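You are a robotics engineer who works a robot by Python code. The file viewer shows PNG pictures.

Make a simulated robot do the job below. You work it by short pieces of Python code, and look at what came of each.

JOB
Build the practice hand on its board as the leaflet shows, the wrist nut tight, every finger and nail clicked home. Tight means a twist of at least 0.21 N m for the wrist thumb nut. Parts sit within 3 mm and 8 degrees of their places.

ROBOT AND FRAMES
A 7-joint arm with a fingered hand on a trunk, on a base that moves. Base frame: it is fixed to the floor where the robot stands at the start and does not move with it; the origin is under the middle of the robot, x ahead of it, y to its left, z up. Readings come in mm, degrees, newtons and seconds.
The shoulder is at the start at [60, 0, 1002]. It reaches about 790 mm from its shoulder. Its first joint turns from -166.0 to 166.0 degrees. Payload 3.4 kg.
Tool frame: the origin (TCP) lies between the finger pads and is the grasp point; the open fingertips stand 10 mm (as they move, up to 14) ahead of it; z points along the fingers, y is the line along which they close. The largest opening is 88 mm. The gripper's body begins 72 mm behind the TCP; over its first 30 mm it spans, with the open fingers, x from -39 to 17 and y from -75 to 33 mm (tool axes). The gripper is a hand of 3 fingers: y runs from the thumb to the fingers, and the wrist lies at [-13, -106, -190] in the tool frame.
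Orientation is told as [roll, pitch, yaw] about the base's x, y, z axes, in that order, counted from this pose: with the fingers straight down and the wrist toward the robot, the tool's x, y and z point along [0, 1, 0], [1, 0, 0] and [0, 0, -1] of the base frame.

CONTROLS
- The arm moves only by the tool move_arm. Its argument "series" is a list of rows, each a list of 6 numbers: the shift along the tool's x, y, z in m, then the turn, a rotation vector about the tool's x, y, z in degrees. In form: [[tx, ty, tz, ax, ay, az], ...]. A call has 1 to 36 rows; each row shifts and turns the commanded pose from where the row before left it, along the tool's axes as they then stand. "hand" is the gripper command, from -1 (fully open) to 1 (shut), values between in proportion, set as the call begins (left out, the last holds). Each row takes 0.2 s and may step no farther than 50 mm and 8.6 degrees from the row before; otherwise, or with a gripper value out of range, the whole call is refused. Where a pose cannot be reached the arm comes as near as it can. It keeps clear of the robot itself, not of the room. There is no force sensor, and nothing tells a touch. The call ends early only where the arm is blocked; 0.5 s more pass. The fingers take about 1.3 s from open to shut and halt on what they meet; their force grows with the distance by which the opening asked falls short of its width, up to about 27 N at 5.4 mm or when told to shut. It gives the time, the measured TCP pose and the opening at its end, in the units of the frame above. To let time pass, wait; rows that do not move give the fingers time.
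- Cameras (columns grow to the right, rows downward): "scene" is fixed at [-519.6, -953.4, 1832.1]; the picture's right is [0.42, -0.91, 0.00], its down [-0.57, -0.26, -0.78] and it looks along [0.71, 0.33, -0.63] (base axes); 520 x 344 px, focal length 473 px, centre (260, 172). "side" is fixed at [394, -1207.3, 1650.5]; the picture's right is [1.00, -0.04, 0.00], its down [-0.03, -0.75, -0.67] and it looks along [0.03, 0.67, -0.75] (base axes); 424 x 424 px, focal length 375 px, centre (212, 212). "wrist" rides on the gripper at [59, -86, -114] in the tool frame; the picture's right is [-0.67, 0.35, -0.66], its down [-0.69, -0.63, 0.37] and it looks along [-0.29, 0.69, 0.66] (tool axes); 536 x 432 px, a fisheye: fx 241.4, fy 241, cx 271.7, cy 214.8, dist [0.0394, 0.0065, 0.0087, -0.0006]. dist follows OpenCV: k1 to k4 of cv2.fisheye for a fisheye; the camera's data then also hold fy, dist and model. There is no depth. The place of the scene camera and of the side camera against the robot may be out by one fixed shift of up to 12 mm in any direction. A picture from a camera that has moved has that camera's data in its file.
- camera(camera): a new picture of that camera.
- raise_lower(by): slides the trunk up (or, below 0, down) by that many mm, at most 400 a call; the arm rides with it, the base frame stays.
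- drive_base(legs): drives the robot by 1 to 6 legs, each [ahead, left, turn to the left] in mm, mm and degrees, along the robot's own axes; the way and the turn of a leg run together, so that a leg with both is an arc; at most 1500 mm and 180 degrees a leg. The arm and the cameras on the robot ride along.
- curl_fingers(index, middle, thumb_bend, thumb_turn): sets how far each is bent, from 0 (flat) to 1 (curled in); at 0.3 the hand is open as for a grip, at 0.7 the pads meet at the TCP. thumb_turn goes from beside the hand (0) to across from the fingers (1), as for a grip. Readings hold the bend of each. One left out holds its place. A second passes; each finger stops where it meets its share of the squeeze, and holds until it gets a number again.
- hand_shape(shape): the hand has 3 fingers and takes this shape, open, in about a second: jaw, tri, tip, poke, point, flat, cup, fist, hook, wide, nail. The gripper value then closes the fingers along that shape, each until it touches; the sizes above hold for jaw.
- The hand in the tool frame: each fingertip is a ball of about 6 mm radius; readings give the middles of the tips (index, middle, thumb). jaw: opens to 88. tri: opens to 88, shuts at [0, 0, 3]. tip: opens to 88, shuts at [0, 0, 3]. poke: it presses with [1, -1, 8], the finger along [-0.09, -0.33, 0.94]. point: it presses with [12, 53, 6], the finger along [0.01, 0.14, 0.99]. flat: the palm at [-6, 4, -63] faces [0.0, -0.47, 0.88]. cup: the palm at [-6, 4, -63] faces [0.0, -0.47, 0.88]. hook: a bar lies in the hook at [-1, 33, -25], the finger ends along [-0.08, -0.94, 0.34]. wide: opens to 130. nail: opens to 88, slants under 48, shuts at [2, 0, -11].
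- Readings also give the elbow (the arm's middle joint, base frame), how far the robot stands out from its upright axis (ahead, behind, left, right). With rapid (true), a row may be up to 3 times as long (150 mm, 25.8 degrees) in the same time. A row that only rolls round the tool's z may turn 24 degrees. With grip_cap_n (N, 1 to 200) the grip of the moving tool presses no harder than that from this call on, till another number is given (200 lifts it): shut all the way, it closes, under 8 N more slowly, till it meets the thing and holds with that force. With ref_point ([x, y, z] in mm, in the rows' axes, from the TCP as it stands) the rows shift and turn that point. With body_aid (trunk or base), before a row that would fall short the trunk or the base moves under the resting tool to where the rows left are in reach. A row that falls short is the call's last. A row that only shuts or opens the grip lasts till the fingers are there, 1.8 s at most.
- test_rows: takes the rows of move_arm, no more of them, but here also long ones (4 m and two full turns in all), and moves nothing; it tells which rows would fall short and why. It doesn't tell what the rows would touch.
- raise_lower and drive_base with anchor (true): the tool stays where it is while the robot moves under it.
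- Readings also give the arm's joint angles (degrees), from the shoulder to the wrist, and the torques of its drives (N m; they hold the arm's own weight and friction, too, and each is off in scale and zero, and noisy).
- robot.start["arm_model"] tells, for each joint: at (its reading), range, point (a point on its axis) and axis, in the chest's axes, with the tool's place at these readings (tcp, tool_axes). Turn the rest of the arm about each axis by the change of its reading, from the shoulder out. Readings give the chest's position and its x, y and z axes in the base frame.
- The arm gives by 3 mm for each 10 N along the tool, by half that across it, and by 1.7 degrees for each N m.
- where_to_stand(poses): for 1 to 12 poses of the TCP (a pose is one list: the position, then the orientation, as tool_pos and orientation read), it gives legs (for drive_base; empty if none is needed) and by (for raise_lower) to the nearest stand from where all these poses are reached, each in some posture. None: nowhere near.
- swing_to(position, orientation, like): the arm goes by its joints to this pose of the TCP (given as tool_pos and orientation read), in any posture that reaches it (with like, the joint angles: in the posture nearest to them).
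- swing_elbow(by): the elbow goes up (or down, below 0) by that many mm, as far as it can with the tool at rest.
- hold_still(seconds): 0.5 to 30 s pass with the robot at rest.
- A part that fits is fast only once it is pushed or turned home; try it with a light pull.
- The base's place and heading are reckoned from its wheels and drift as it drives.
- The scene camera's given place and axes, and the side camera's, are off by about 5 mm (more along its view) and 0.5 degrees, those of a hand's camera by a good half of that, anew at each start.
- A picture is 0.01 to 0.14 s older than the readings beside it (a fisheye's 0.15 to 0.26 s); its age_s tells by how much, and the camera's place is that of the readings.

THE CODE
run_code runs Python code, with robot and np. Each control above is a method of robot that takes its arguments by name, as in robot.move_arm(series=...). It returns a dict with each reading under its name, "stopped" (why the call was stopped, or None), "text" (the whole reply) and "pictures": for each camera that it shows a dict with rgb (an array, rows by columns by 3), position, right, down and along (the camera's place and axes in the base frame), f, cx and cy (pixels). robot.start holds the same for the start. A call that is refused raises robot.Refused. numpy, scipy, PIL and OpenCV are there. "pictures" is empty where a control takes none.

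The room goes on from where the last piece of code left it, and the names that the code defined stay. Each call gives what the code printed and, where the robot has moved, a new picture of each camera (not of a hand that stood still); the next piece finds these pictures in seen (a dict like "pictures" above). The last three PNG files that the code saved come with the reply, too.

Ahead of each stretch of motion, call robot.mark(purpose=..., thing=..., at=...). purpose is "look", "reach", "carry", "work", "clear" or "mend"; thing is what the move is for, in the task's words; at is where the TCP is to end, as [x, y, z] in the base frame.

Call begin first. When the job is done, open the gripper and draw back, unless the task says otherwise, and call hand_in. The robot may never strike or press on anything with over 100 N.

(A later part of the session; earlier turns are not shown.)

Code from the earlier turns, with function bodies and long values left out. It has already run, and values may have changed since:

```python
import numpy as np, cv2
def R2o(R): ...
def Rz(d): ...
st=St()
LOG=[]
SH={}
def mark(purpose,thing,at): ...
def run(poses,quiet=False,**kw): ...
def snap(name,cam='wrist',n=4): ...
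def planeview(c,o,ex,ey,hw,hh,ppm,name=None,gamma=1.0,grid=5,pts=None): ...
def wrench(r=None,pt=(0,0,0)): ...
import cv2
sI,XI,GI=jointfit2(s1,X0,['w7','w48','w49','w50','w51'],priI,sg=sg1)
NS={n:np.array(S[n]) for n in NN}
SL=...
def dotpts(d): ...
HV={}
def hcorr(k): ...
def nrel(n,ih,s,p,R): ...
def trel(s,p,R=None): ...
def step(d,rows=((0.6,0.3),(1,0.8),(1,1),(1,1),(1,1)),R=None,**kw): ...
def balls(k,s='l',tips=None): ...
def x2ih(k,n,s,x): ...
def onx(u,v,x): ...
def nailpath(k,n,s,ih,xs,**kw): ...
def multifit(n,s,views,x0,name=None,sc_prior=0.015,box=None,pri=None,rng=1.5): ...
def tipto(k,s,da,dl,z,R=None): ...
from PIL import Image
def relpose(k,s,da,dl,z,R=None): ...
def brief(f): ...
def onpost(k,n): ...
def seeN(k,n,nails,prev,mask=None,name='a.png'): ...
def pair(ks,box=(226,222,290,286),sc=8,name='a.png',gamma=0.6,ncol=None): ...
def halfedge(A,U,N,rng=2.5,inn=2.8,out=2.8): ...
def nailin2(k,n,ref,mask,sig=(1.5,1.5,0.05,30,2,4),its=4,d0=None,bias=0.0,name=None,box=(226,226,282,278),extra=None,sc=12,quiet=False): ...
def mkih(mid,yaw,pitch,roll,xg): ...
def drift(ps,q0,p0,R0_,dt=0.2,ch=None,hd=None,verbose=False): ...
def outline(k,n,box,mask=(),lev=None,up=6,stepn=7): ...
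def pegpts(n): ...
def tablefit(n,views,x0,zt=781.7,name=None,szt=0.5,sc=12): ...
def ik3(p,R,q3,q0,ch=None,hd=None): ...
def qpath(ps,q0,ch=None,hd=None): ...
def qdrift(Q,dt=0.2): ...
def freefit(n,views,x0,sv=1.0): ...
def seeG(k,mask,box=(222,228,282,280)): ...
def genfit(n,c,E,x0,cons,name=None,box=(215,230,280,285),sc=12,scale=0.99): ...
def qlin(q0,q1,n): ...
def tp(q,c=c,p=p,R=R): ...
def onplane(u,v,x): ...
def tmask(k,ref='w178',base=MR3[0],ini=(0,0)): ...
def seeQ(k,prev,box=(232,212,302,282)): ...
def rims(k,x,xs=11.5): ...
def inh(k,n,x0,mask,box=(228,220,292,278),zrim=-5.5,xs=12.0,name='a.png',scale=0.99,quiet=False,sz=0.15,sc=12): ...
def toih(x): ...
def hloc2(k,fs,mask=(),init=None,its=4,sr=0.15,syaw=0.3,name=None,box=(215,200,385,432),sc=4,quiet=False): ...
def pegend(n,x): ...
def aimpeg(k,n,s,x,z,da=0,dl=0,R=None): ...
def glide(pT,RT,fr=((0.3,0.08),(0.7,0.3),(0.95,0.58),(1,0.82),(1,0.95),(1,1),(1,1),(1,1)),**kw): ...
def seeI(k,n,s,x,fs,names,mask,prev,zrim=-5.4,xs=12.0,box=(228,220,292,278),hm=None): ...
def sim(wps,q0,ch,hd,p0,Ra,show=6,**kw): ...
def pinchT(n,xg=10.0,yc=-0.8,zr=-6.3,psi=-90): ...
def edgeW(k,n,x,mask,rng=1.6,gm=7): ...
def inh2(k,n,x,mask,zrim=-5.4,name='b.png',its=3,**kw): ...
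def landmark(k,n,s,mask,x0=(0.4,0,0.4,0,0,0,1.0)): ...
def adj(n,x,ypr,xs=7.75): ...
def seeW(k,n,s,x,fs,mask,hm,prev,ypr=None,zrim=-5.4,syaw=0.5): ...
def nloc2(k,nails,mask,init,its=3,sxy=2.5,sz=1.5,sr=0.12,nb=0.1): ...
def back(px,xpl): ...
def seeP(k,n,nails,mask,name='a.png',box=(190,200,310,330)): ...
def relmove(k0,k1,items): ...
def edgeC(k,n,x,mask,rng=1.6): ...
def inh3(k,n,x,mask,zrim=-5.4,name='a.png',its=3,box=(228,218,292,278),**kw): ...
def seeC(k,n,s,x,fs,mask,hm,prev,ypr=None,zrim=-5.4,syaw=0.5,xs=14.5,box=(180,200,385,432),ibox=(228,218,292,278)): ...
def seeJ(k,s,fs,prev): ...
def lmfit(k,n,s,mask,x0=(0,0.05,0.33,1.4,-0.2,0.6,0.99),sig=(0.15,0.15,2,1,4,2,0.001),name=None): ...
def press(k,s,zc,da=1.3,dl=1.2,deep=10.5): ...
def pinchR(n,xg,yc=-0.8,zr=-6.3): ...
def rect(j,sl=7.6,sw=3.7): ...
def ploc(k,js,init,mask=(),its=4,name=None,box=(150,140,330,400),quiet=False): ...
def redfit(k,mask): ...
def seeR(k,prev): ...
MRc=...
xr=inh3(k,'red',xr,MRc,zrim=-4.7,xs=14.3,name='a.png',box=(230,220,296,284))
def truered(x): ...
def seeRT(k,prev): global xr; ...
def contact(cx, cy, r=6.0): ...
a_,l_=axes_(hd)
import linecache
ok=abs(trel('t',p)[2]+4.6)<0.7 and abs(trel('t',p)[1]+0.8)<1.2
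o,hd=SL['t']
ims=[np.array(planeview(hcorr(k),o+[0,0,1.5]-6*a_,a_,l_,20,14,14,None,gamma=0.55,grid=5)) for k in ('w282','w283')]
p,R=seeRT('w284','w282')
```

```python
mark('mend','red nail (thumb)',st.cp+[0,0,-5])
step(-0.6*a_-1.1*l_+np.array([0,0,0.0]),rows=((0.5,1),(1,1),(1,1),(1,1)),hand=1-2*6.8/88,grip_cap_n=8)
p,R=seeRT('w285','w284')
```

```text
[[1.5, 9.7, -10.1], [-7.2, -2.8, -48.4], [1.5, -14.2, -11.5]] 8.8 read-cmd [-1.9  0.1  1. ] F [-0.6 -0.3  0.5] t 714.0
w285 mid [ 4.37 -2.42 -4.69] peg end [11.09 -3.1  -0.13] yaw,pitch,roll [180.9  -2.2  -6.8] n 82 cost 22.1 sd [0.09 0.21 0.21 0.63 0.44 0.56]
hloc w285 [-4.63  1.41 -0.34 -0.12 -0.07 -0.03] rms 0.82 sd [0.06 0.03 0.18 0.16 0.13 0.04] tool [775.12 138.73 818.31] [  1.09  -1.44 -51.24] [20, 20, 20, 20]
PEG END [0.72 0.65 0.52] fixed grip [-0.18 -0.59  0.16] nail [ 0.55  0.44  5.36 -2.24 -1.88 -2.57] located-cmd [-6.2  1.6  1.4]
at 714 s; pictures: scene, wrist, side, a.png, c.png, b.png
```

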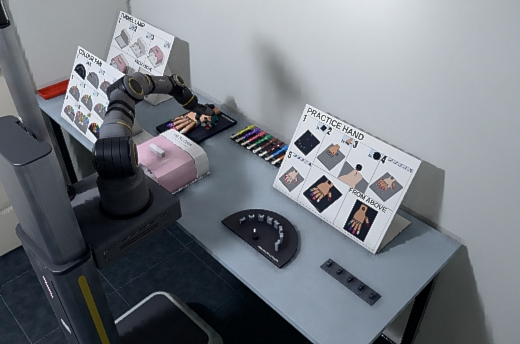

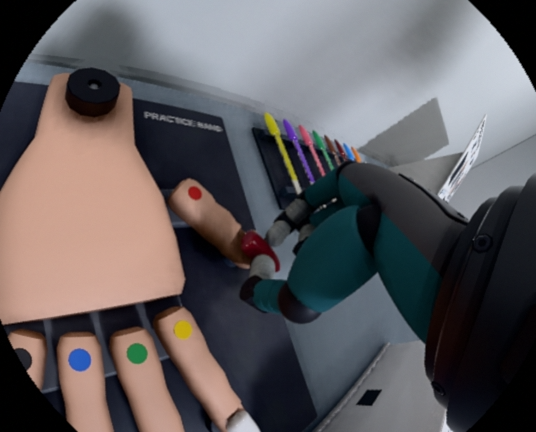

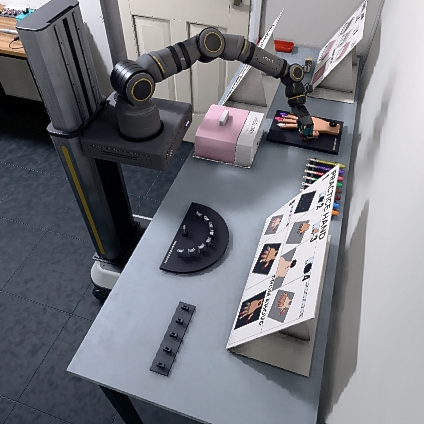

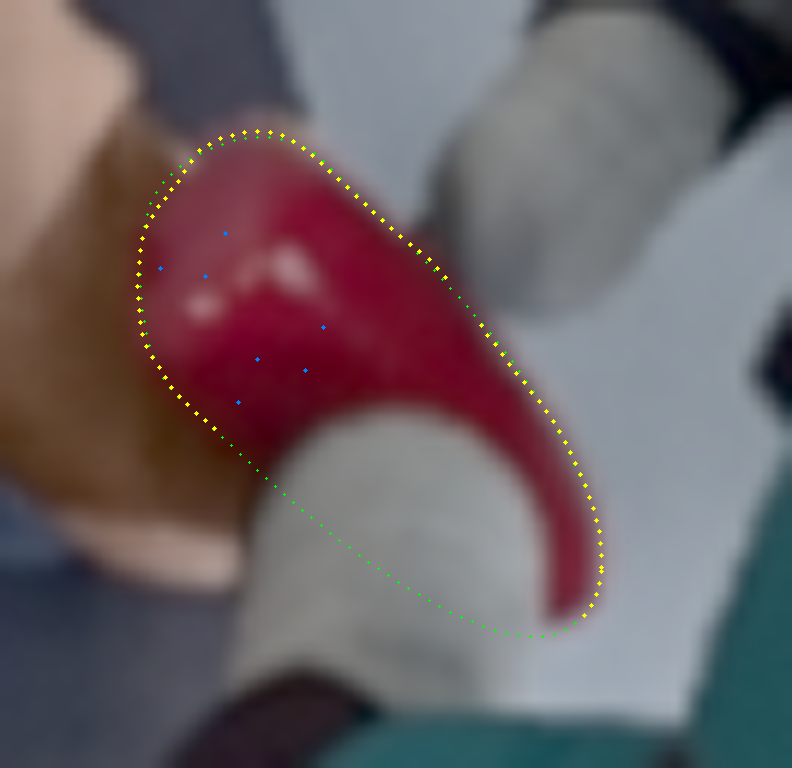

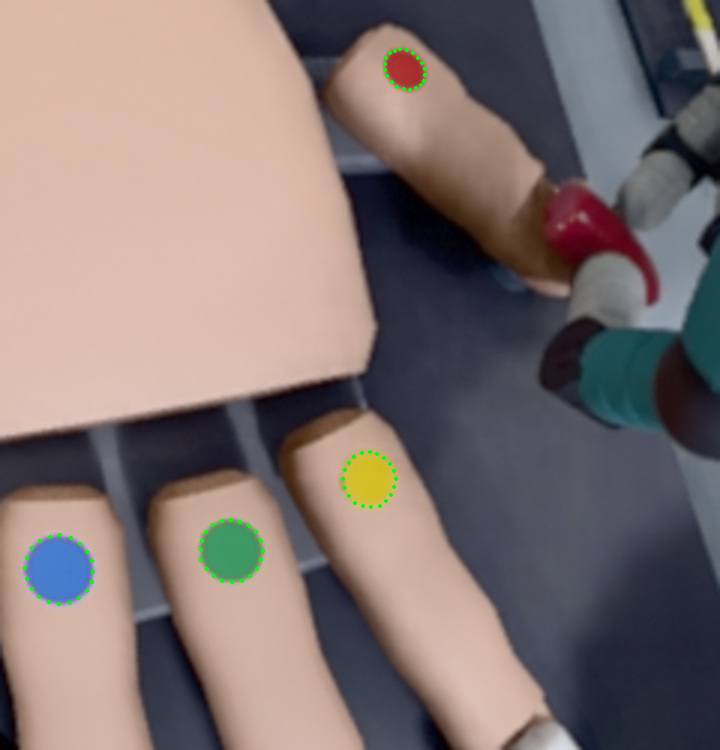

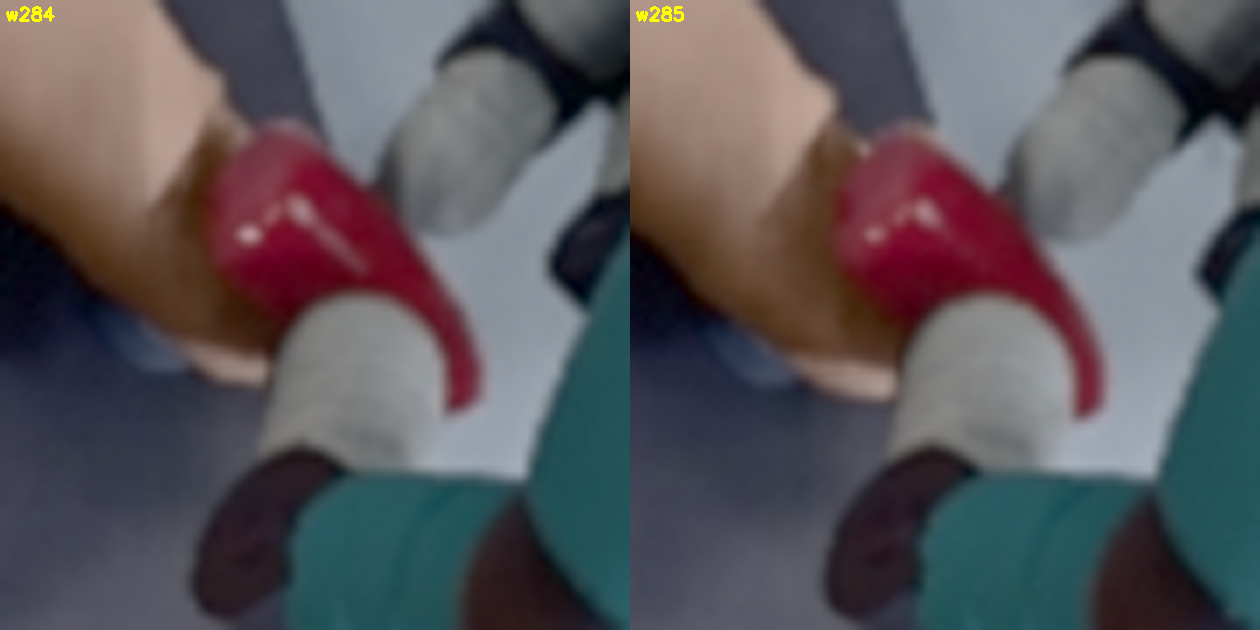

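```python
v=R@pegend('red',truered(xr)); Q_=Rz(2.3)
d=v-Q_@v-0.15*a_-0.2*l_+np.array([0,0,-3.4])
step(d,rows=((0.7,0.1),(1,0.3),(1,0.65),(1,1),(1,1),(1,1)),R=Q_@st.cR)
p,R=seeRT('w286','w285')
```

```text
[[1.5, 9.7, -10.1], [-6.4, -2.3, -47.1], [1.5, -14.2, -11.5]] 8.9 read-cmd [-1.   1.1  2.4] F [-2.3 -1.1  1.1] t 715.3
w286 mid [ 4.27 -2.58 -4.71] peg end [11.04 -3.24 -0.22] yaw,pitch,roll [180.8  -2.8  -6.6] n 80 cost 27.3 sd [0.09 0.22 0.21 0.7  0.45 0.59]
hloc w286 [-4.48  1.4  -0.04 -0.16 -0.11  0.  ] rms 0.83 sd [0.07 0.04 0.19 0.18 0.13 0.04] tool [776.05 138.44 815.36] [  1.01  -1.55 -49.19] [20, 20, 20, 20]
PEG END [ 1.1   0.35 -2.37] fixed grip [ 0.3  -1.06 -2.82] nail [ 0.9   0.16  2.47 -0.26 -2.41 -2.28] located-cmd [-5.7  1.8  1.9]
at 715 s; pictures: scene, wrist, side, a.png, c.png, b.png
```

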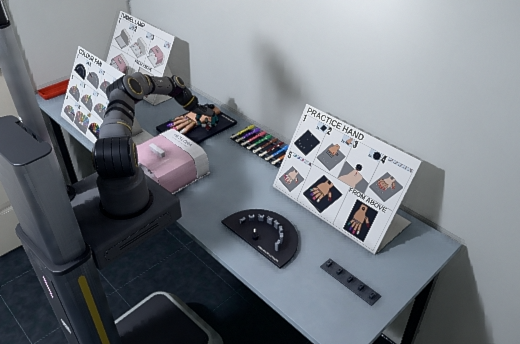

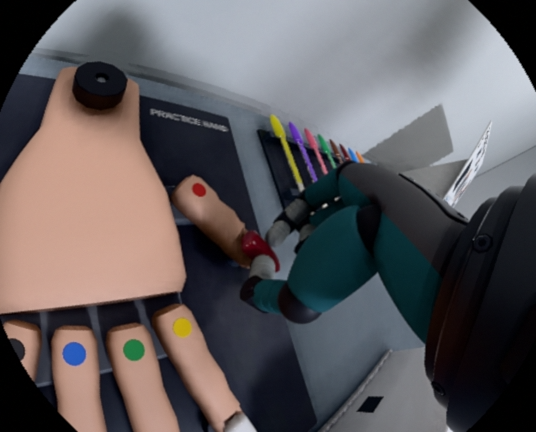

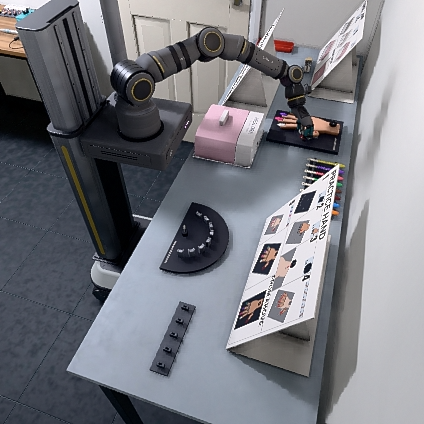

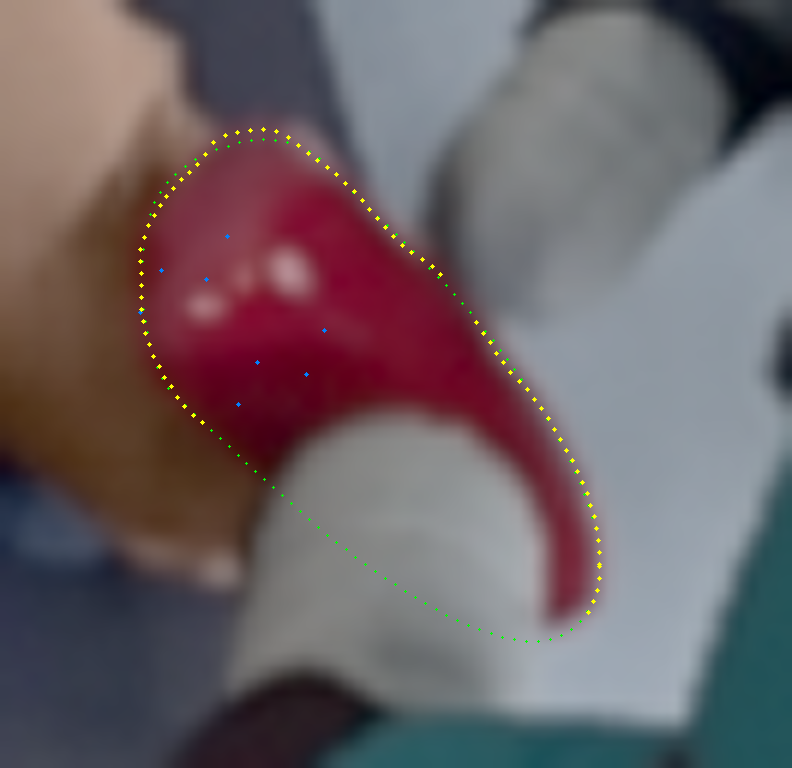

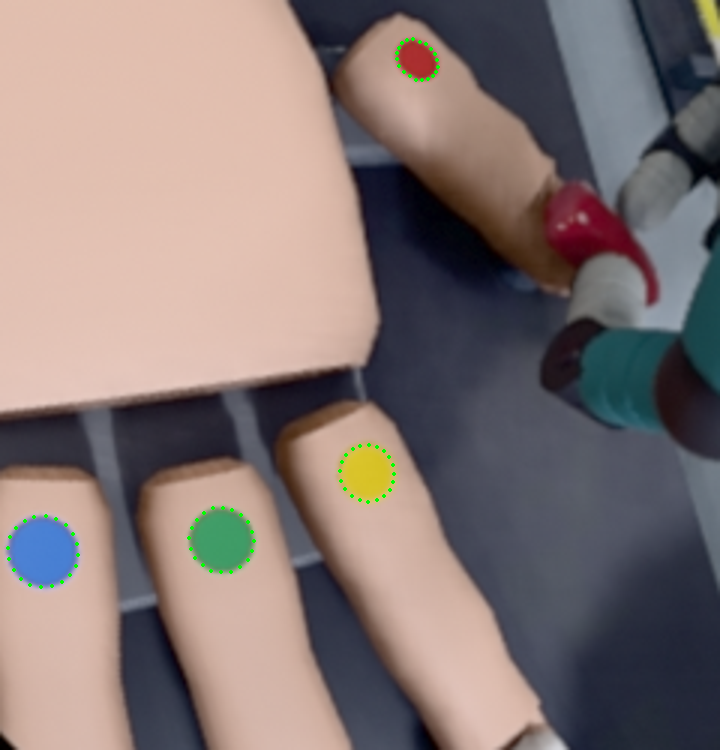

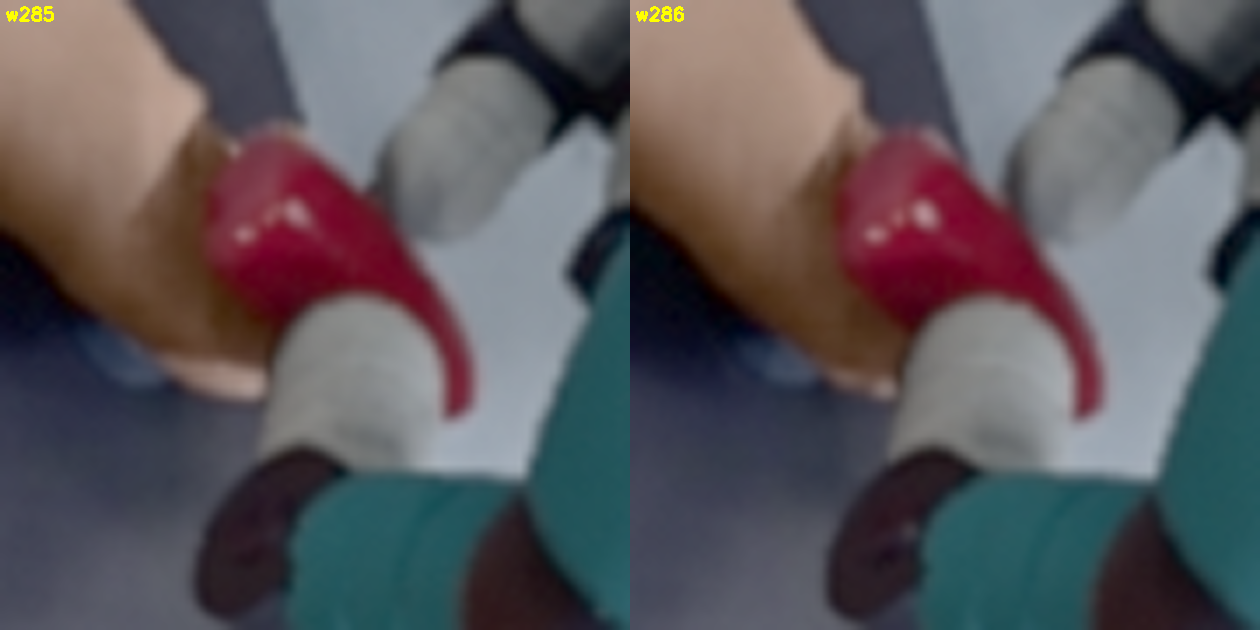

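```python
def probe(k,prev,show=False):
    global xr
    snap(k); F_=wrench()[0]
    import io,contextlib
    with contextlib.redirect_stdout(io.StringIO()):
        xr=inh3(k,'red',xr,MRc,zrim=-4.7,xs=14.3,name='a.png',box=(230,220,296,284))
        p,R=hloc2(k,['dt','di','dm','dr'],init=HV[prev],syaw=0.5,name='c.png',box=(60,170,300,420),sc=3)
    y=truered(xr)
    print(k,'cmd z %.2f'%st.cp[2],'tool',trel('t',p),'loc-cmd',(p-st.cp).round(1),'read-cmd',(st.p-st.cp).round(1),'F',F_.round(1),'w',st.r['width'],'nail',nrel('red',toih(y),'t',p,R),'inhand',xr.round(1))
    return p,R,F_
prev='w286'; kk=287
for d in (-0.5*a_+np.array([0,0,-2.2]),np.array([0,0,-1.8]),np.array([0,0,-1.8]),np.array([0,0,-1.6])):
    step(d,rows=((1,0.6),(1,1),(1,1)))
    k='w%d'%kk; p,R,F_=probe(k,prev); prev=k; kk+=1
    if F_[2]>8 or abs(xr[4])>9: break
pair(['w286',prev],box=(212,212,302,302),sc=7,name='b.png',gamma=0.6)
```

```text
w287 cmd z 811.28 tool [-9.67 -1.89 -3.88] loc-cmd [-5.7  2.5  2.9] read-cmd [-1.6  1.3  3. ] F [-2.3  0.1  2.8] w 8.9 nail [ 0.64  0.67  1.33 -0.14 -2.84 -1.7 ] inhand [ 18.4   2.8   5.5 180.9  -3.1  -6. ]
w288 cmd z 809.48 tool [-9.91 -2.1  -4.74] loc-cmd [-5.7  2.1  3.8] read-cmd [-1.7  1.1  4.5] F [-0.7  0.4  4.9] w 9.3 nail [ 0.32  0.27  0.41  0.2  -2.16 -2.37] inhand [ 18.3   2.7   5.3 181.3  -2.4  -6.7]
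w289 cmd z 807.68 tool [-10.03  -2.04  -4.93] loc-cmd [-5.8  2.1  5.5] read-cmd [-1.7  1.1  6.2] F [-0.6  0.5  6.4] w 9.9 nail [ 0.34  0.29  0.31  1.75 -2.6  -1.5 ] inhand [ 18.5   2.8   5.4 182.9  -2.8  -5.9]
w290 cmd z 806.08 tool [-10.    -2.32  -5.07] loc-cmd [-5.6  1.9  6.9] read-cmd [-2.1  2.2  7. ] F [-0.1  1.   9.6] w 10.4 nail [ 0.24 -0.01  0.08  1.15 -2.07 -1.02] inhand [ 18.3   2.7   5.3 182.2  -2.3  -5.5]
at 718 s; pictures: scene, wrist, side, a.png, c.png, b.png
```

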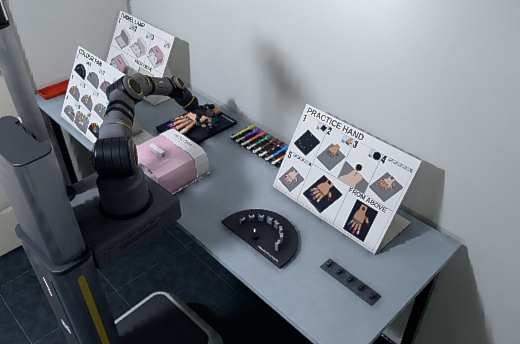

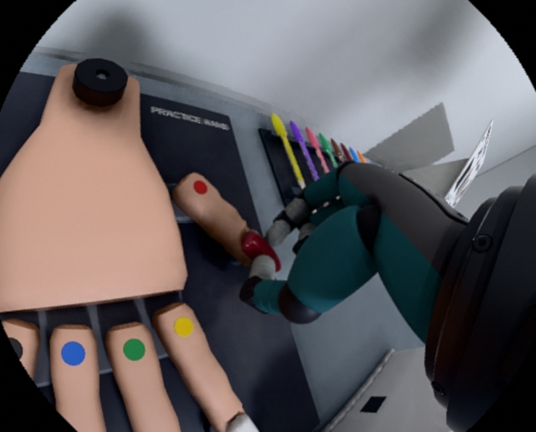

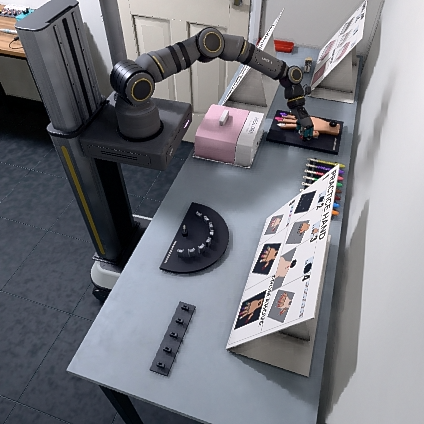

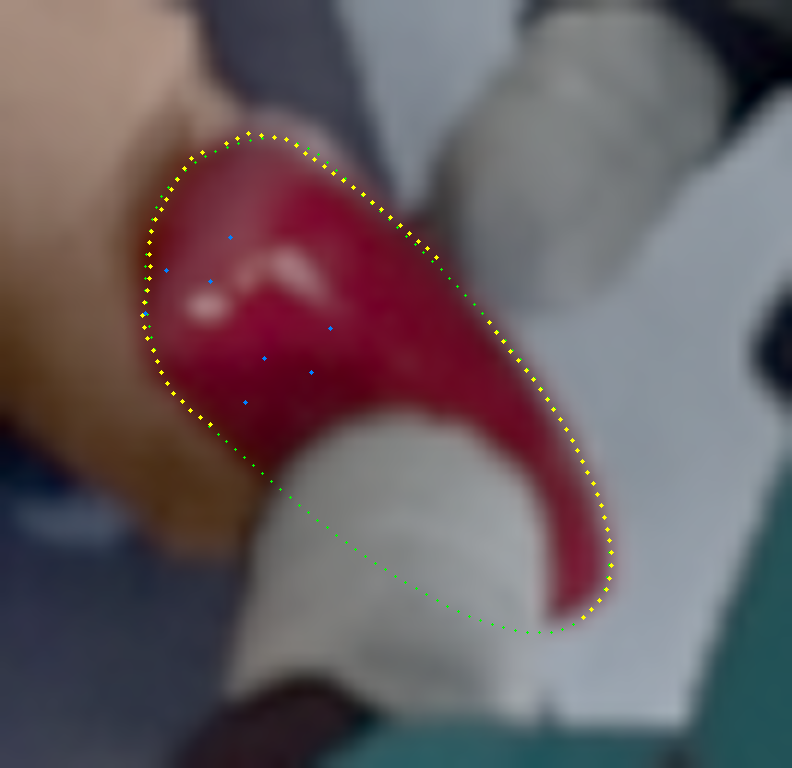

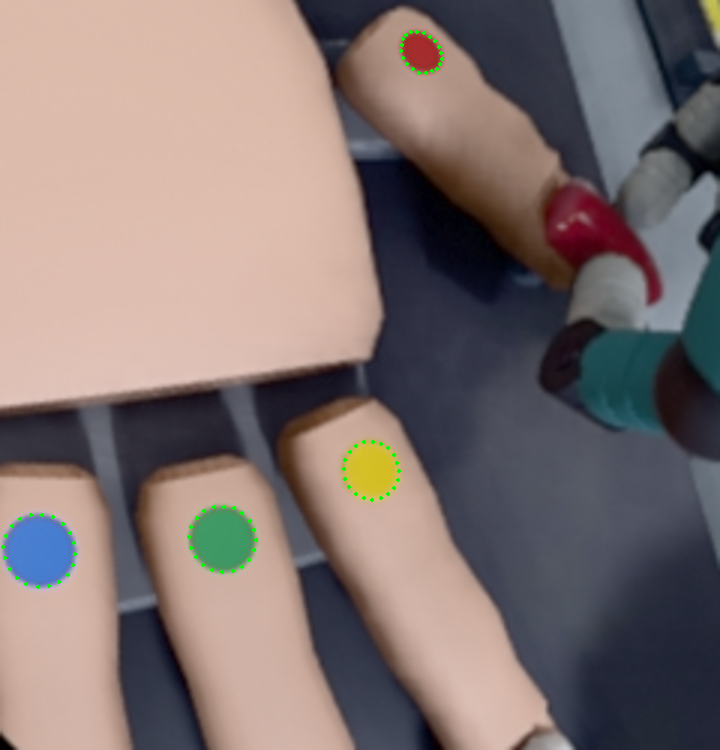

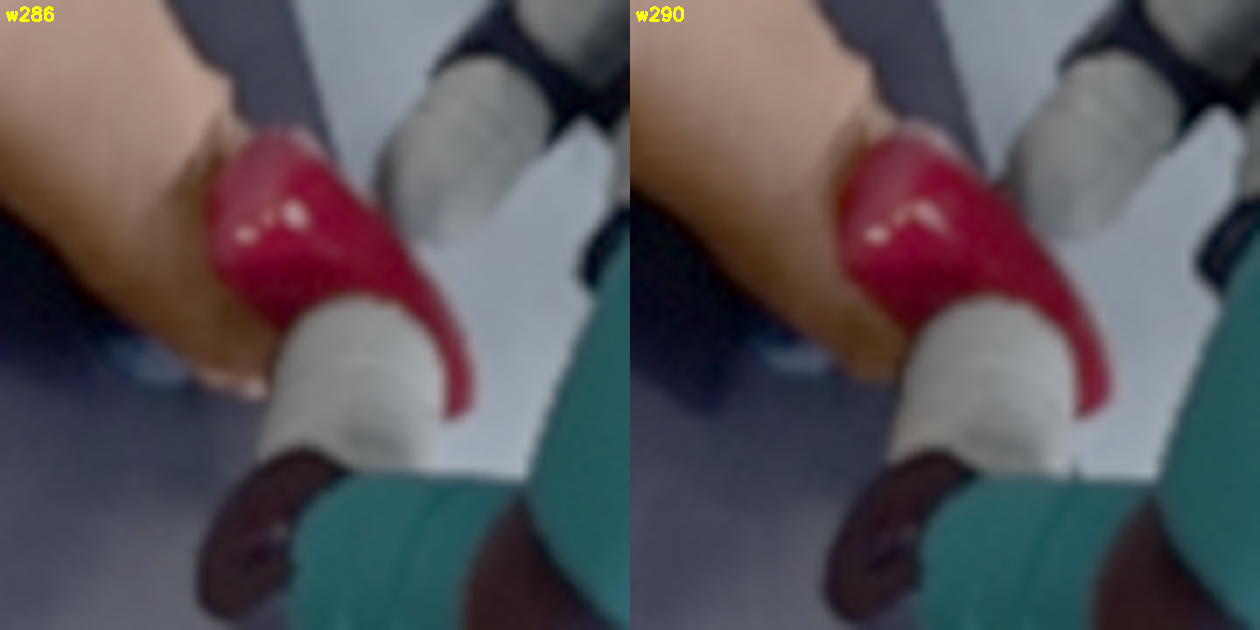

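```python
mark('work','red nail (thumb)',st.cp+[0,0,9])
for dz in (5.5,1.2,1.0,1.0,1.0,0.8):
    step(np.array([0,0,dz]),rows=((1,0.6),(1,1),(1,1)))
    k='w%d'%kk; p,R,F_=probe(k,prev); prev=k; kk+=1
    if trel('t',p)[2]>-3.3 or (p-st.cp)[2]<-1.7: break
pair(['w290',prev],box=(212,212,302,302),sc=7,name='b.png',gamma=0.6)
```

```text
w291 cmd z 811.58 tool [-9.48 -2.39 -4.78] loc-cmd [-5.2  2.2  1.7] read-cmd [-1.3  1.2  1.5] F [-0.2  1.7  1.7] w 9.5 nail [ 0.61  0.04  0.32  1.36 -1.93  0.09] inhand [ 18.2   2.9   5.3 182.5  -2.3  -4.3]
w292 cmd z 812.78 tool [-10.12  -2.44  -4.32] loc-cmd [-5.7  1.8  1. ] read-cmd [-1.6  1.   1.1] F [ 2.3  1.4 -1. ] w 8.8 nail [ 0.3   0.47  0.87  2.24 -2.37  0.67] inhand [ 18.5   3.5   5.4 183.4  -2.8  -3.7]
w293 cmd z 813.78 tool [-10.29  -1.78  -3.26] loc-cmd [-6.2  2.1  1. ] read-cmd [-1.9  1.3  2.2] F [ 1.6  2.3 -1.2] w 8.5 nail [ 0.28  0.92  1.86  0.89 -2.11  1.12] inhand [ 18.6   3.1   5.3 182.   -2.5  -3.2]
at 721 s; pictures: scene, wrist, side, a.png, c.png, b.png
```

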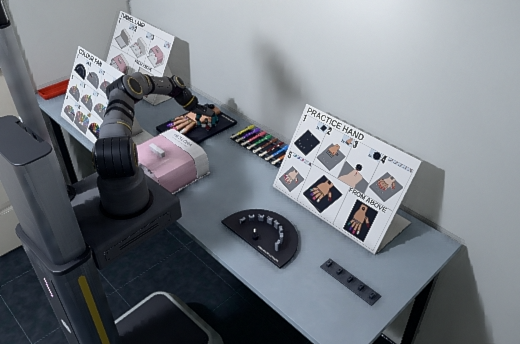

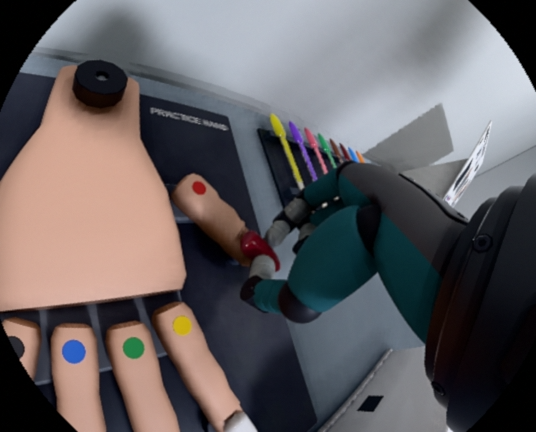

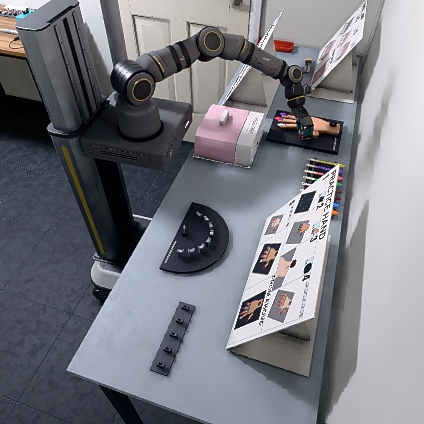

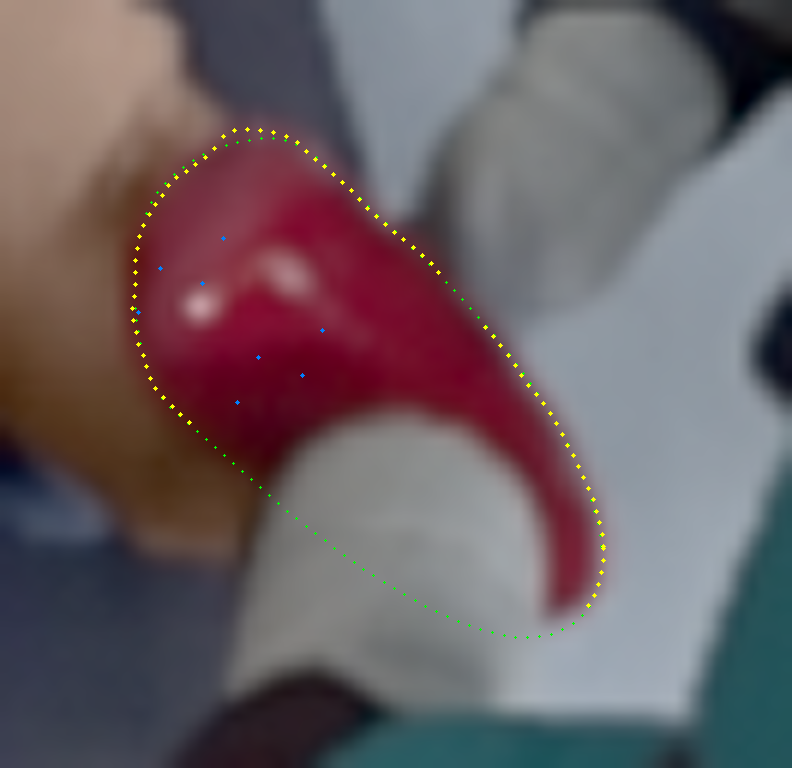

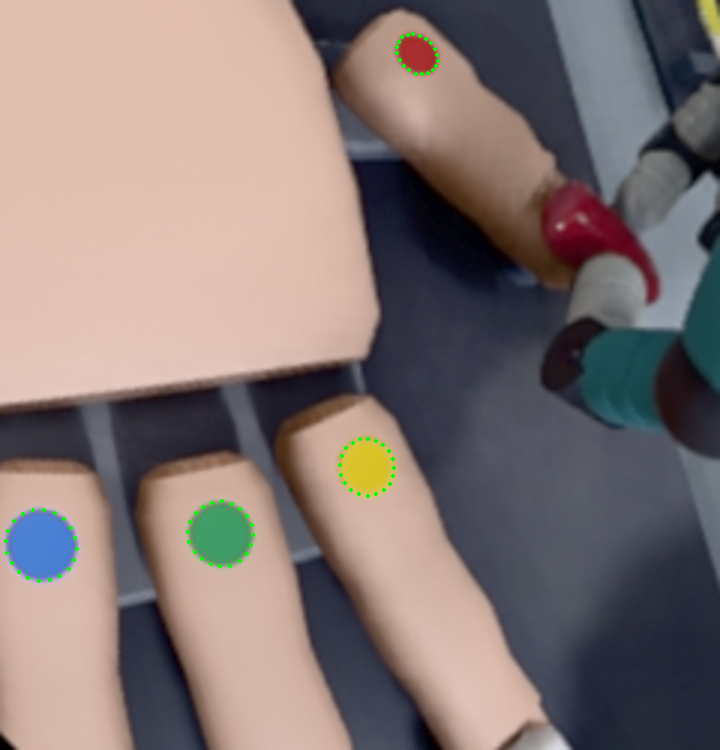

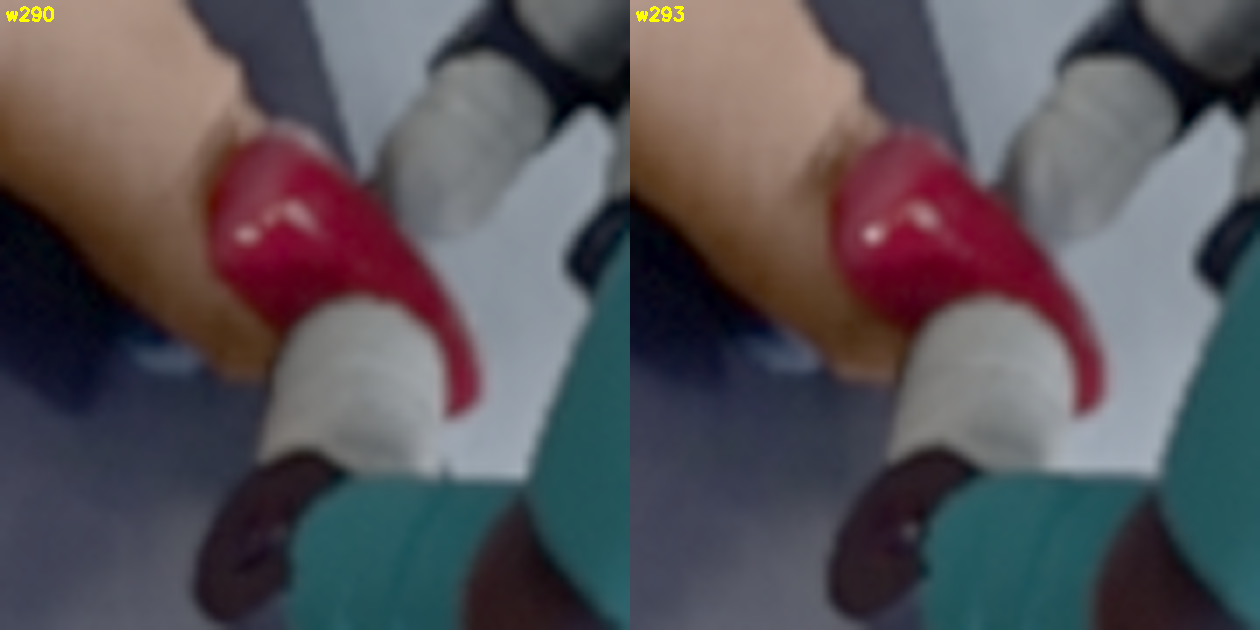

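```python
for k in ('w56','w57','w58','w59','w60','w61'):
    if k in XI: print(k,np.round(XI[k],2), np.round(SH[k]['cp'],1))
print({k:(np.round(v[0],2),v[1]) for k,v in SL.items()})
print(SH['w60'].keys())
for r in LOG:
    if 'joint torques' in r:
        try:
            F_=wrench(r)[0]
            if abs(F_[2])>12: print(r['time_s'],np.round(r['tool_pos']),F_.round(1))
        except Exception as e: pass
```

```text
w56 [748.72 201.47 814.48   9.72   7.46  -0.85] [706.2 194.9 817.6]
w57 [750.04 201.71 814.47   9.37   7.46  -0.91] [710.  194.8 816. ]
w58 [752.07 202.03 807.67  11.2    1.13   0.53] [712.3 193.9 815.7]
w59 [751.46 202.   805.91  11.37  -0.51  -0.46] [751.  201.4 837.4]
w60 [751.4  201.8  806.52  11.17   0.06  -0.35] [748.1 202.6 825.1]
w61 [751.43 201.83 806.43  11.22  -0.02  -0.37] [748.1 202.6 818.1]
{'l': (array([716.16, 282.92, 818.06]), np.float64(-24.241577970354847)), 'r': (array([690.85, 257.1 , 818.06]), np.float64(-11.842322043210027)), 'm': (array([679.79, 224.8 , 818.06]), np.float64(-1.55923678451112)), 'i': (array([694.02, 190.29, 818.06]), np.float64(10.731365356992779)), 't': (array([781.78, 146.49, 818.06]), np.float64(40.55025604903621))}
dict_keys(['position', 'right', 'down', 'along', 'f', 'cx', 'cy', 'fy', 'dist', 'model', 'age_s', 'rgb', 'p', 'R', 'r', 'cp', 'cR', 'given', 'fp', 'fR'])
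203.4 [774. -54. 830.] [-1.2 -1.8 27.3]
240.0 [ 828. -108.  829.] [ 1.4 -3.7 21.2]
287.7 [777. -30. 827.] [-2.4  1.9 19. ]
309.1 [788. -13. 829.] [-1.   3.  23.2]
345.8 [802.   2. 831.] [ 0.6  2.8 19.3]
346.5 [802.   3. 831.] [ 0.6  0.4 23.5]
437.2 [772.  29. 824.] [-2.9 -2.2 18.5]
632.4 [740.  16. 829.] [-0.8 -3.9 18. ]
638.1 [722. -13. 827.] [-0.1 -0.9 16.2]
638.8 [722. -12. 827.] [-3.7 -1.5 20.4]
642.2 [723. -49. 830.] [-1.9  0.6 21.9]
700.9 [ 788. -129.  828.] [ 0.1 -1.8 15.8]
702.3 [ 789. -130.  828.] [-1.5 -3.9 20. ]
at 721 s; pictures: none, as the robot has not moved
```

```python
for r in LOG:
    if 195<r['time_s']<216: print(r['time_s'],np.round(r['tool_pos'],1),r['width'],wrench(r)[0].round(1))
for k in ('w59','w60','w61','w62','w63'): print(k,SH[k]['cp'].round(1),SH[k]['p'].round(1),SH[k]['r']['time_s'],SH[k]['r']['width'],SH[k]['r']['fingertips'],wrench(SH[k]['r'])[0].round(1))
pair(['w62','w63'],box=(150,160,350,380),sc=3,name='b.png',gamma=0.6)
```

```text
196.3 [737.1 -49.9 815. ] 29.7 [ 0.2 -0.1 -0.2]
197.6 [750.  -53.  836.3] 29.6 [-0.9 -0.7 -0.1]
199.8 [776.3 -57.4 835.6] 0.0 [ 0.4 -0.2  0. ]
201.9 [773.7 -54.  830.3] 0.0 [ 0.9 -0.3 11.1]
203.4 [773.7 -53.6 830.1] 0.0 [-1.2 -1.8 27.3]
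204.6 [773.1 -54.1 834.7] 0.0 [ 1.3  0.4 -0.5]
206.4 [753.2 -52.  817.7] 26.5 [-1.6 -1.5  0.7]
208.0 [754.6 -50.8 816.7] 13.3 [-1.  -0.   0.2]
208.5 [754.6 -50.8 816.7] 13.5 [-0.6  0.9 -0.2]
210.1 [753.8 -50.8 820. ] 13.5 [-1.   0.5 -4.5]
211.2 [754.1 -51.3 817.1] 26.2 [-2.1 -1.1  1.1]
212.4 [753.9 -50.1 844.5] 27.4 [ 0.1 -0.4 -0.5]
w59 [751.  201.4 837.4] [751.1 200.7 837.8] 199.8 0.0 [[5.4, -0.5, 1.5], [-10.8, 0.4, 1.5], [-1.3, 0.7, 0.5]] [ 0.4 -0.2  0. ]
w60 [748.1 202.6 825.1] [747.5 203.1 832.5] 201.9 0.0 [[4.7, -2.0, 1.3], [-9.5, 0.0, 0.7], [-0.6, 1.7, 0.9]] [ 0.9 -0.3 11.1]
w61 [748.1 202.6 818.1] [747.4 203.5 832.3] 203.4 0.0 [[4.5, -3.0, 0.8], [-9.0, -0.8, 1.5], [-2.0, 1.7, 0.2]] [-1.2 -1.8 27.3]
w62 [728.6 198.8 817.6] [728.4 199.8 818.9] 208.5 13.5 [[5.2, 10.7, 2.8], [-8.4, 9.9, 2.5], [-0.2, -15.7, 2.7]] [-0.6  0.9 -0.2]
w63 [728.6 198.8 823.6] [727.7 199.5 822.2] 210.1 13.5 [[5.2, 10.7, 2.8], [-8.4, 9.9, 2.5], [-0.2, -15.7, 2.7]] [-1.   0.5 -4.5]
at 721 s; pictures: b.png
```

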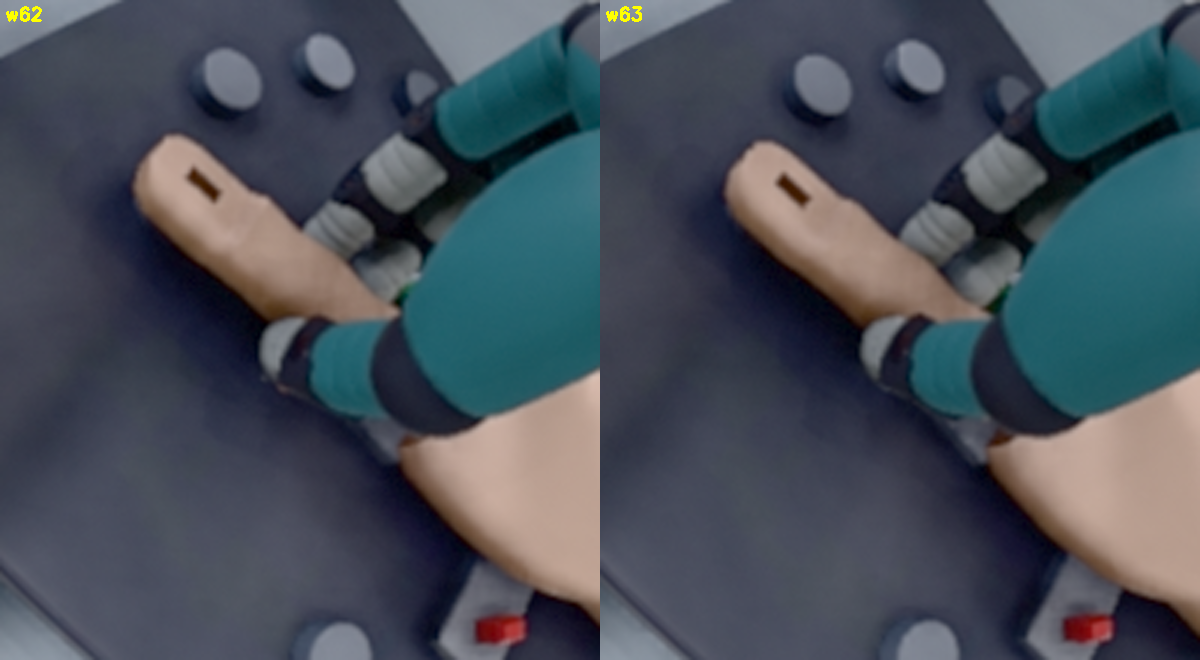

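```python
print(NS)
o,hd=SL['t']
ks=['w290','w291','w292','w293','w281','w282']
ims=[np.array(planeview(hcorr(k),o+[0,0,1.5]-2*a_,a_,l_,17,13,13,None,gamma=0.55,grid=5)) for k in ks]
for im,k in zip(ims,ks): cv2.putText(im,k,(200,330),0,0.7,(255,255,255),2)
Image.fromarray(np.vstack([np.hstack(ims[:3]),np.hstack(ims[3:])])).save('a.png')
MRw=[[(x,y) for x,y in poly] for poly in MRc]
for k in ['w273','w274','w281','w282','w288','w289','w290','w291','w292','w293']:
    lmfit(k,'red','t',MRc,x0=(0.3,0.2,0.4,1,-1,0,0.99),sig=(0.2,0.2,2,2,3,3,0.001))
for k in ['w275','w280']:
    lmfit(k,'red','t',[[(240,262),(285,250),(285,300),(235,300)]] if k=='w280' else [[(246,270),(270,270),(270,300),(238,300),(240,285)]],x0=(0.3,0.2,0.4,1,-1,0,0.99),sig=(0.2,0.2,2,2,3,3,0.001))
```

```text
{'white': array([28.46, 13.65]), 'pink': array([30.54, 14.64]), 'teal': array([24.43, 10.75]), 'red': array([32.08, 16.74]), 'purple': array([28.52, 12.34])}
w273 red [ 0.34  0.12  0.16  2.01 -2.8  -1.27  0.99] rms 0.67 77
w274 red [ 0.38  0.1   0.08  1.66 -3.78 -0.75  0.99] rms 0.75 74
w281 red [ 0.29  0.12 -0.21  2.07 -3.83 -3.56  0.99] rms 0.81 76
w282 red [ 0.45  0.18 -0.13  1.49 -3.31 -3.63  0.99] rms 0.78 79
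w288 red [ 0.41  0.21 -0.04  1.52 -3.3  -4.8   0.99] rms 0.78 81
w289 red [ 0.44  0.22 -0.1   2.48 -3.58 -3.83  0.99] rms 0.74 81
w290 red [ 0.42  0.16 -0.06  2.19 -3.24 -3.57  0.99] rms 0.69 82
w291 red [ 0.69 -0.05 -0.11  2.34 -2.84 -2.93  0.99] rms 0.82 82
w292 red [ 0.33  0.24  0.29  3.03 -3.22 -2.15  0.99] rms 0.72 83
w293 red [ 0.15  0.3   0.83  1.62 -2.69 -1.35  0.99] rms 0.74 83
w275 red [ 0.39  0.1   0.56  0.95 -6.58 -2.24  0.99] rms 0.76 81
w280 red [ 0.5  -0.06 -0.1   0.8  -2.4  -6.07  0.99] rms 1.26 66
at 721 s; pictures: a.png
```

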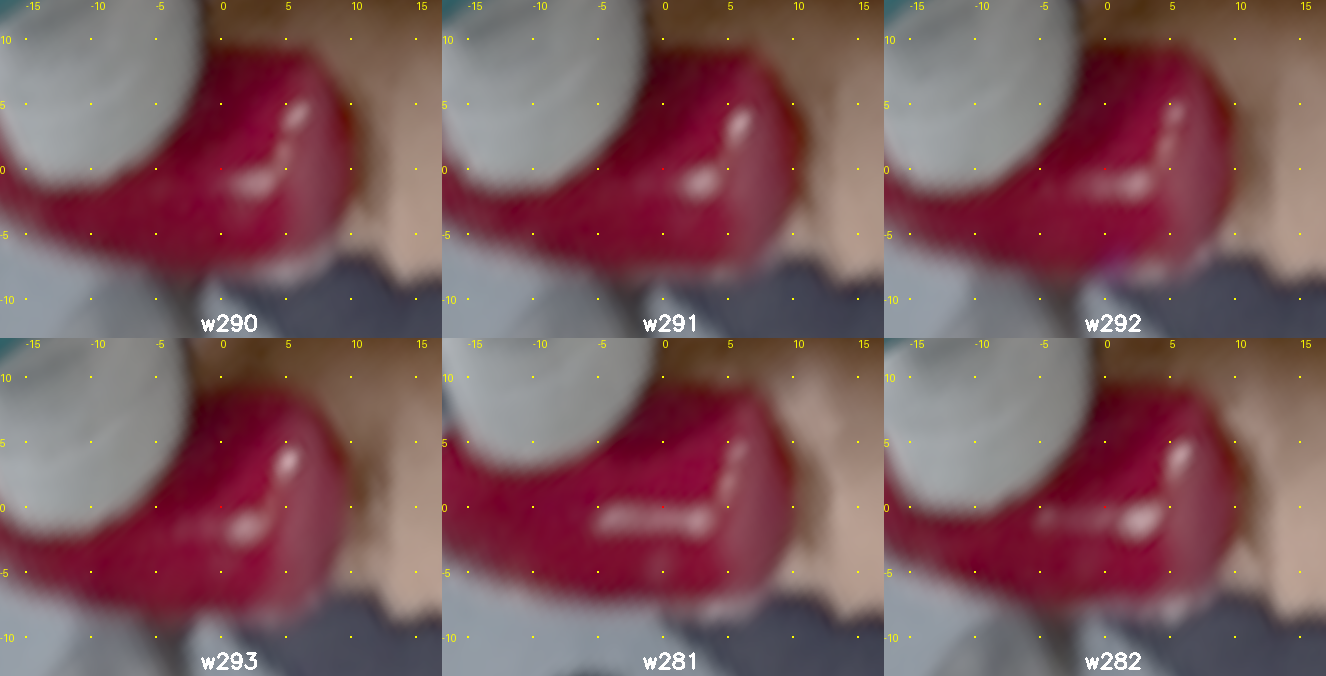

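```python
mk=[[(226,279),(250,275),(270,270),(270,310),(226,310)]]
for k in ['w275','w279']:
    lmfit(k,'red','t',mk,x0=(0.3,0.2,0.4,1,-3,0,0.99),sig=(0.2,0.2,2,2,4,3,0.001),name='a.png' if k=='w275' else 'b.png')
ims=[np.array(planeview(hcorr(k),o+[0,0,1.5]-8*a_,a_,l_,24,14,14,None,gamma=0.55,grid=5)) for k in ['w275','w279','w276','w280']]
Image.fromarray(np.vstack([np.hstack(ims[:2]),np.hstack(ims[2:])])).save('c.png')
for k in SH:
    if 'r' in SH[k] and 590<SH[k]['r']['time_s']<650:
        r=SH[k]['r']; print(k,r['time_s'],SH[k]['cp'].round(1),R2o(SH[k]['cR']).round(0),r['shape'],r['width'],wrench(r)[0].round(1), k in HV)
```

```text
w275 red [ 0.41  0.1   0.6   0.75 -6.21 -2.96  0.99] rms 0.64 68
w279 red [ 0.48  0.2   0.13  3.33 -6.99 -5.55  0.99] rms 0.89 65
w223 591.1 [ 583.  -751.2  788.6] [  0.   0. -91.] nail 9.9 [1.1 0.3 5.1] False
w224 592.3 [ 583.5 -752.6  789. ] [  0.   0. -91.] nail 10.9 [-0.7  2.8  5.5] False
w225 593.2 [ 583.5 -752.6  789.8] [  0.   0. -91.] nail 10.9 [-0.5  2.   3.6] False
w226 594.7 [ 583.8 -752.3  793.6] [  0.   0. -91.] nail 12.6 [ 0.5 -0.4  0. ] False
w227 596.7 [ 583.8 -752.6  793.6] [  0.   0. -91.] nail 7.7 [-0.6 -0.   2.8] False
w228 598.5 [ 585.8 -751.7  793.6] [  0.   0. -91.] nail 11.8 [-0.2  0.5  0.2] False
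w229 599.5 [ 587.7 -752.   793.6] [  0.   0. -91.] nail 11.8 [-0.4  1.7  1. ] False
w230 600.9 [ 587.7 -752.   793.6] [  0.   0. -91.] nail 5.8 [ 0.4 -0.2  0. ] False
w231 604.2 [ 587.7 -752.   810.6] [  0.   0. -91.] nail 5.8 [-0.2  0.4  0.4] False
w232 612.2 [715.   0. 872.] [ 0.  0. 38.] nail 5.7 [ 1.3  0.9 -0.9] False
w233 615.4 [686.7 257.2 829.9] [ 5. -3. 79.] nail 4.2 [ 1.3  1.  -0.1] True
w234 617.1 [687.2 259.6 818.2] [ 7. -2. 79.] nail 3.7 [ 0.8  0.4 -0. ] True
w235 618.1 [687.  258.  816.7] [ 7. -2. 79.] nail 3.7 [-0.2  0.7  0.5] True
w236 618.7 [686.9 256.9 816. ] [ 7. -2. 79.] nail 3.7 [1.2 1.8 0.2] True
w237 619.8 [687.3 257.5 815.7] [ 7. -2. 79.] nail 3.7 [ 0.7  1.2 -0.4] True
w238 620.6 [687.3 257.1 813.5] [ 7. -2. 79.] nail 3.7 [-1.2  1.8  0.7] True
w239 621.6 [687.8 257.1 812.1] [ 7. -2. 79.] nail 3.8 [0.8 3.5 1.1] True
w240 622.3 [687.9 257.4 810.4] [ 7. -2. 79.] nail 4.1 [-1.6 -1.8  3.8] True
w241 624.5 [687.9 257.4 813.4] [ 7. -2. 79.] nail 14.6 [0.3 1.1 1. ] False
w242 627.0 [689.6 257.9 846.6] [-0.  0. 78.] jaw 81.5 [ 0.2  0.2 -0.3] True
w243 630.8 [690.3 257.2 834. ] [-0.  0. 78.] jaw 0.2 [-0.1  0.1 -0.6] True
w244 632.4 [689.4 258.3 819.2] [ 0.  0. 78.] jaw 0.2 [-0.8 -3.9 18. ] True
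w245 634.1 [681.7 225.6 835.7] [ 0.  0. 89.] jaw 0.2 [-0.4 -0.2 -0.6] True
w246 635.0 [679.8 224.6 835.4] [ 0.  0. 89.] jaw 2.6 [-0.4 -0.3  0.1] True
w247 635.5 [679.8 224.6 835.4] [ 0.  0. 89.] jaw 2.7 [-0.3 -0.  -0.3] True
w248 636.6 [682.6 226.4 834.9] [ 0.  0. 89.] jaw 0.0 [ 0.3  0.5 -0.4] True
w249 638.1 [683.5 227.  819.8] [ 0.  1. 89.] jaw 0.0 [-0.1 -0.9 16.2] True
w250 640.7 [697.3 193.1 836.6] [  0.   1. 101.] jaw 0.0 [ 1.1  1.1 -0.7] True
w251 642.2 [696.2 191.4 817. ] [ -0.   0. 101.] jaw 0.0 [-1.9  0.6 21.9] True
w252 645.2 [690.  90. 905.] [ 0.  0. 92.] jaw 61.2 [-0.3  0.3 -0.9] False
at 721 s; pictures: a.png, b.png, c.png
```

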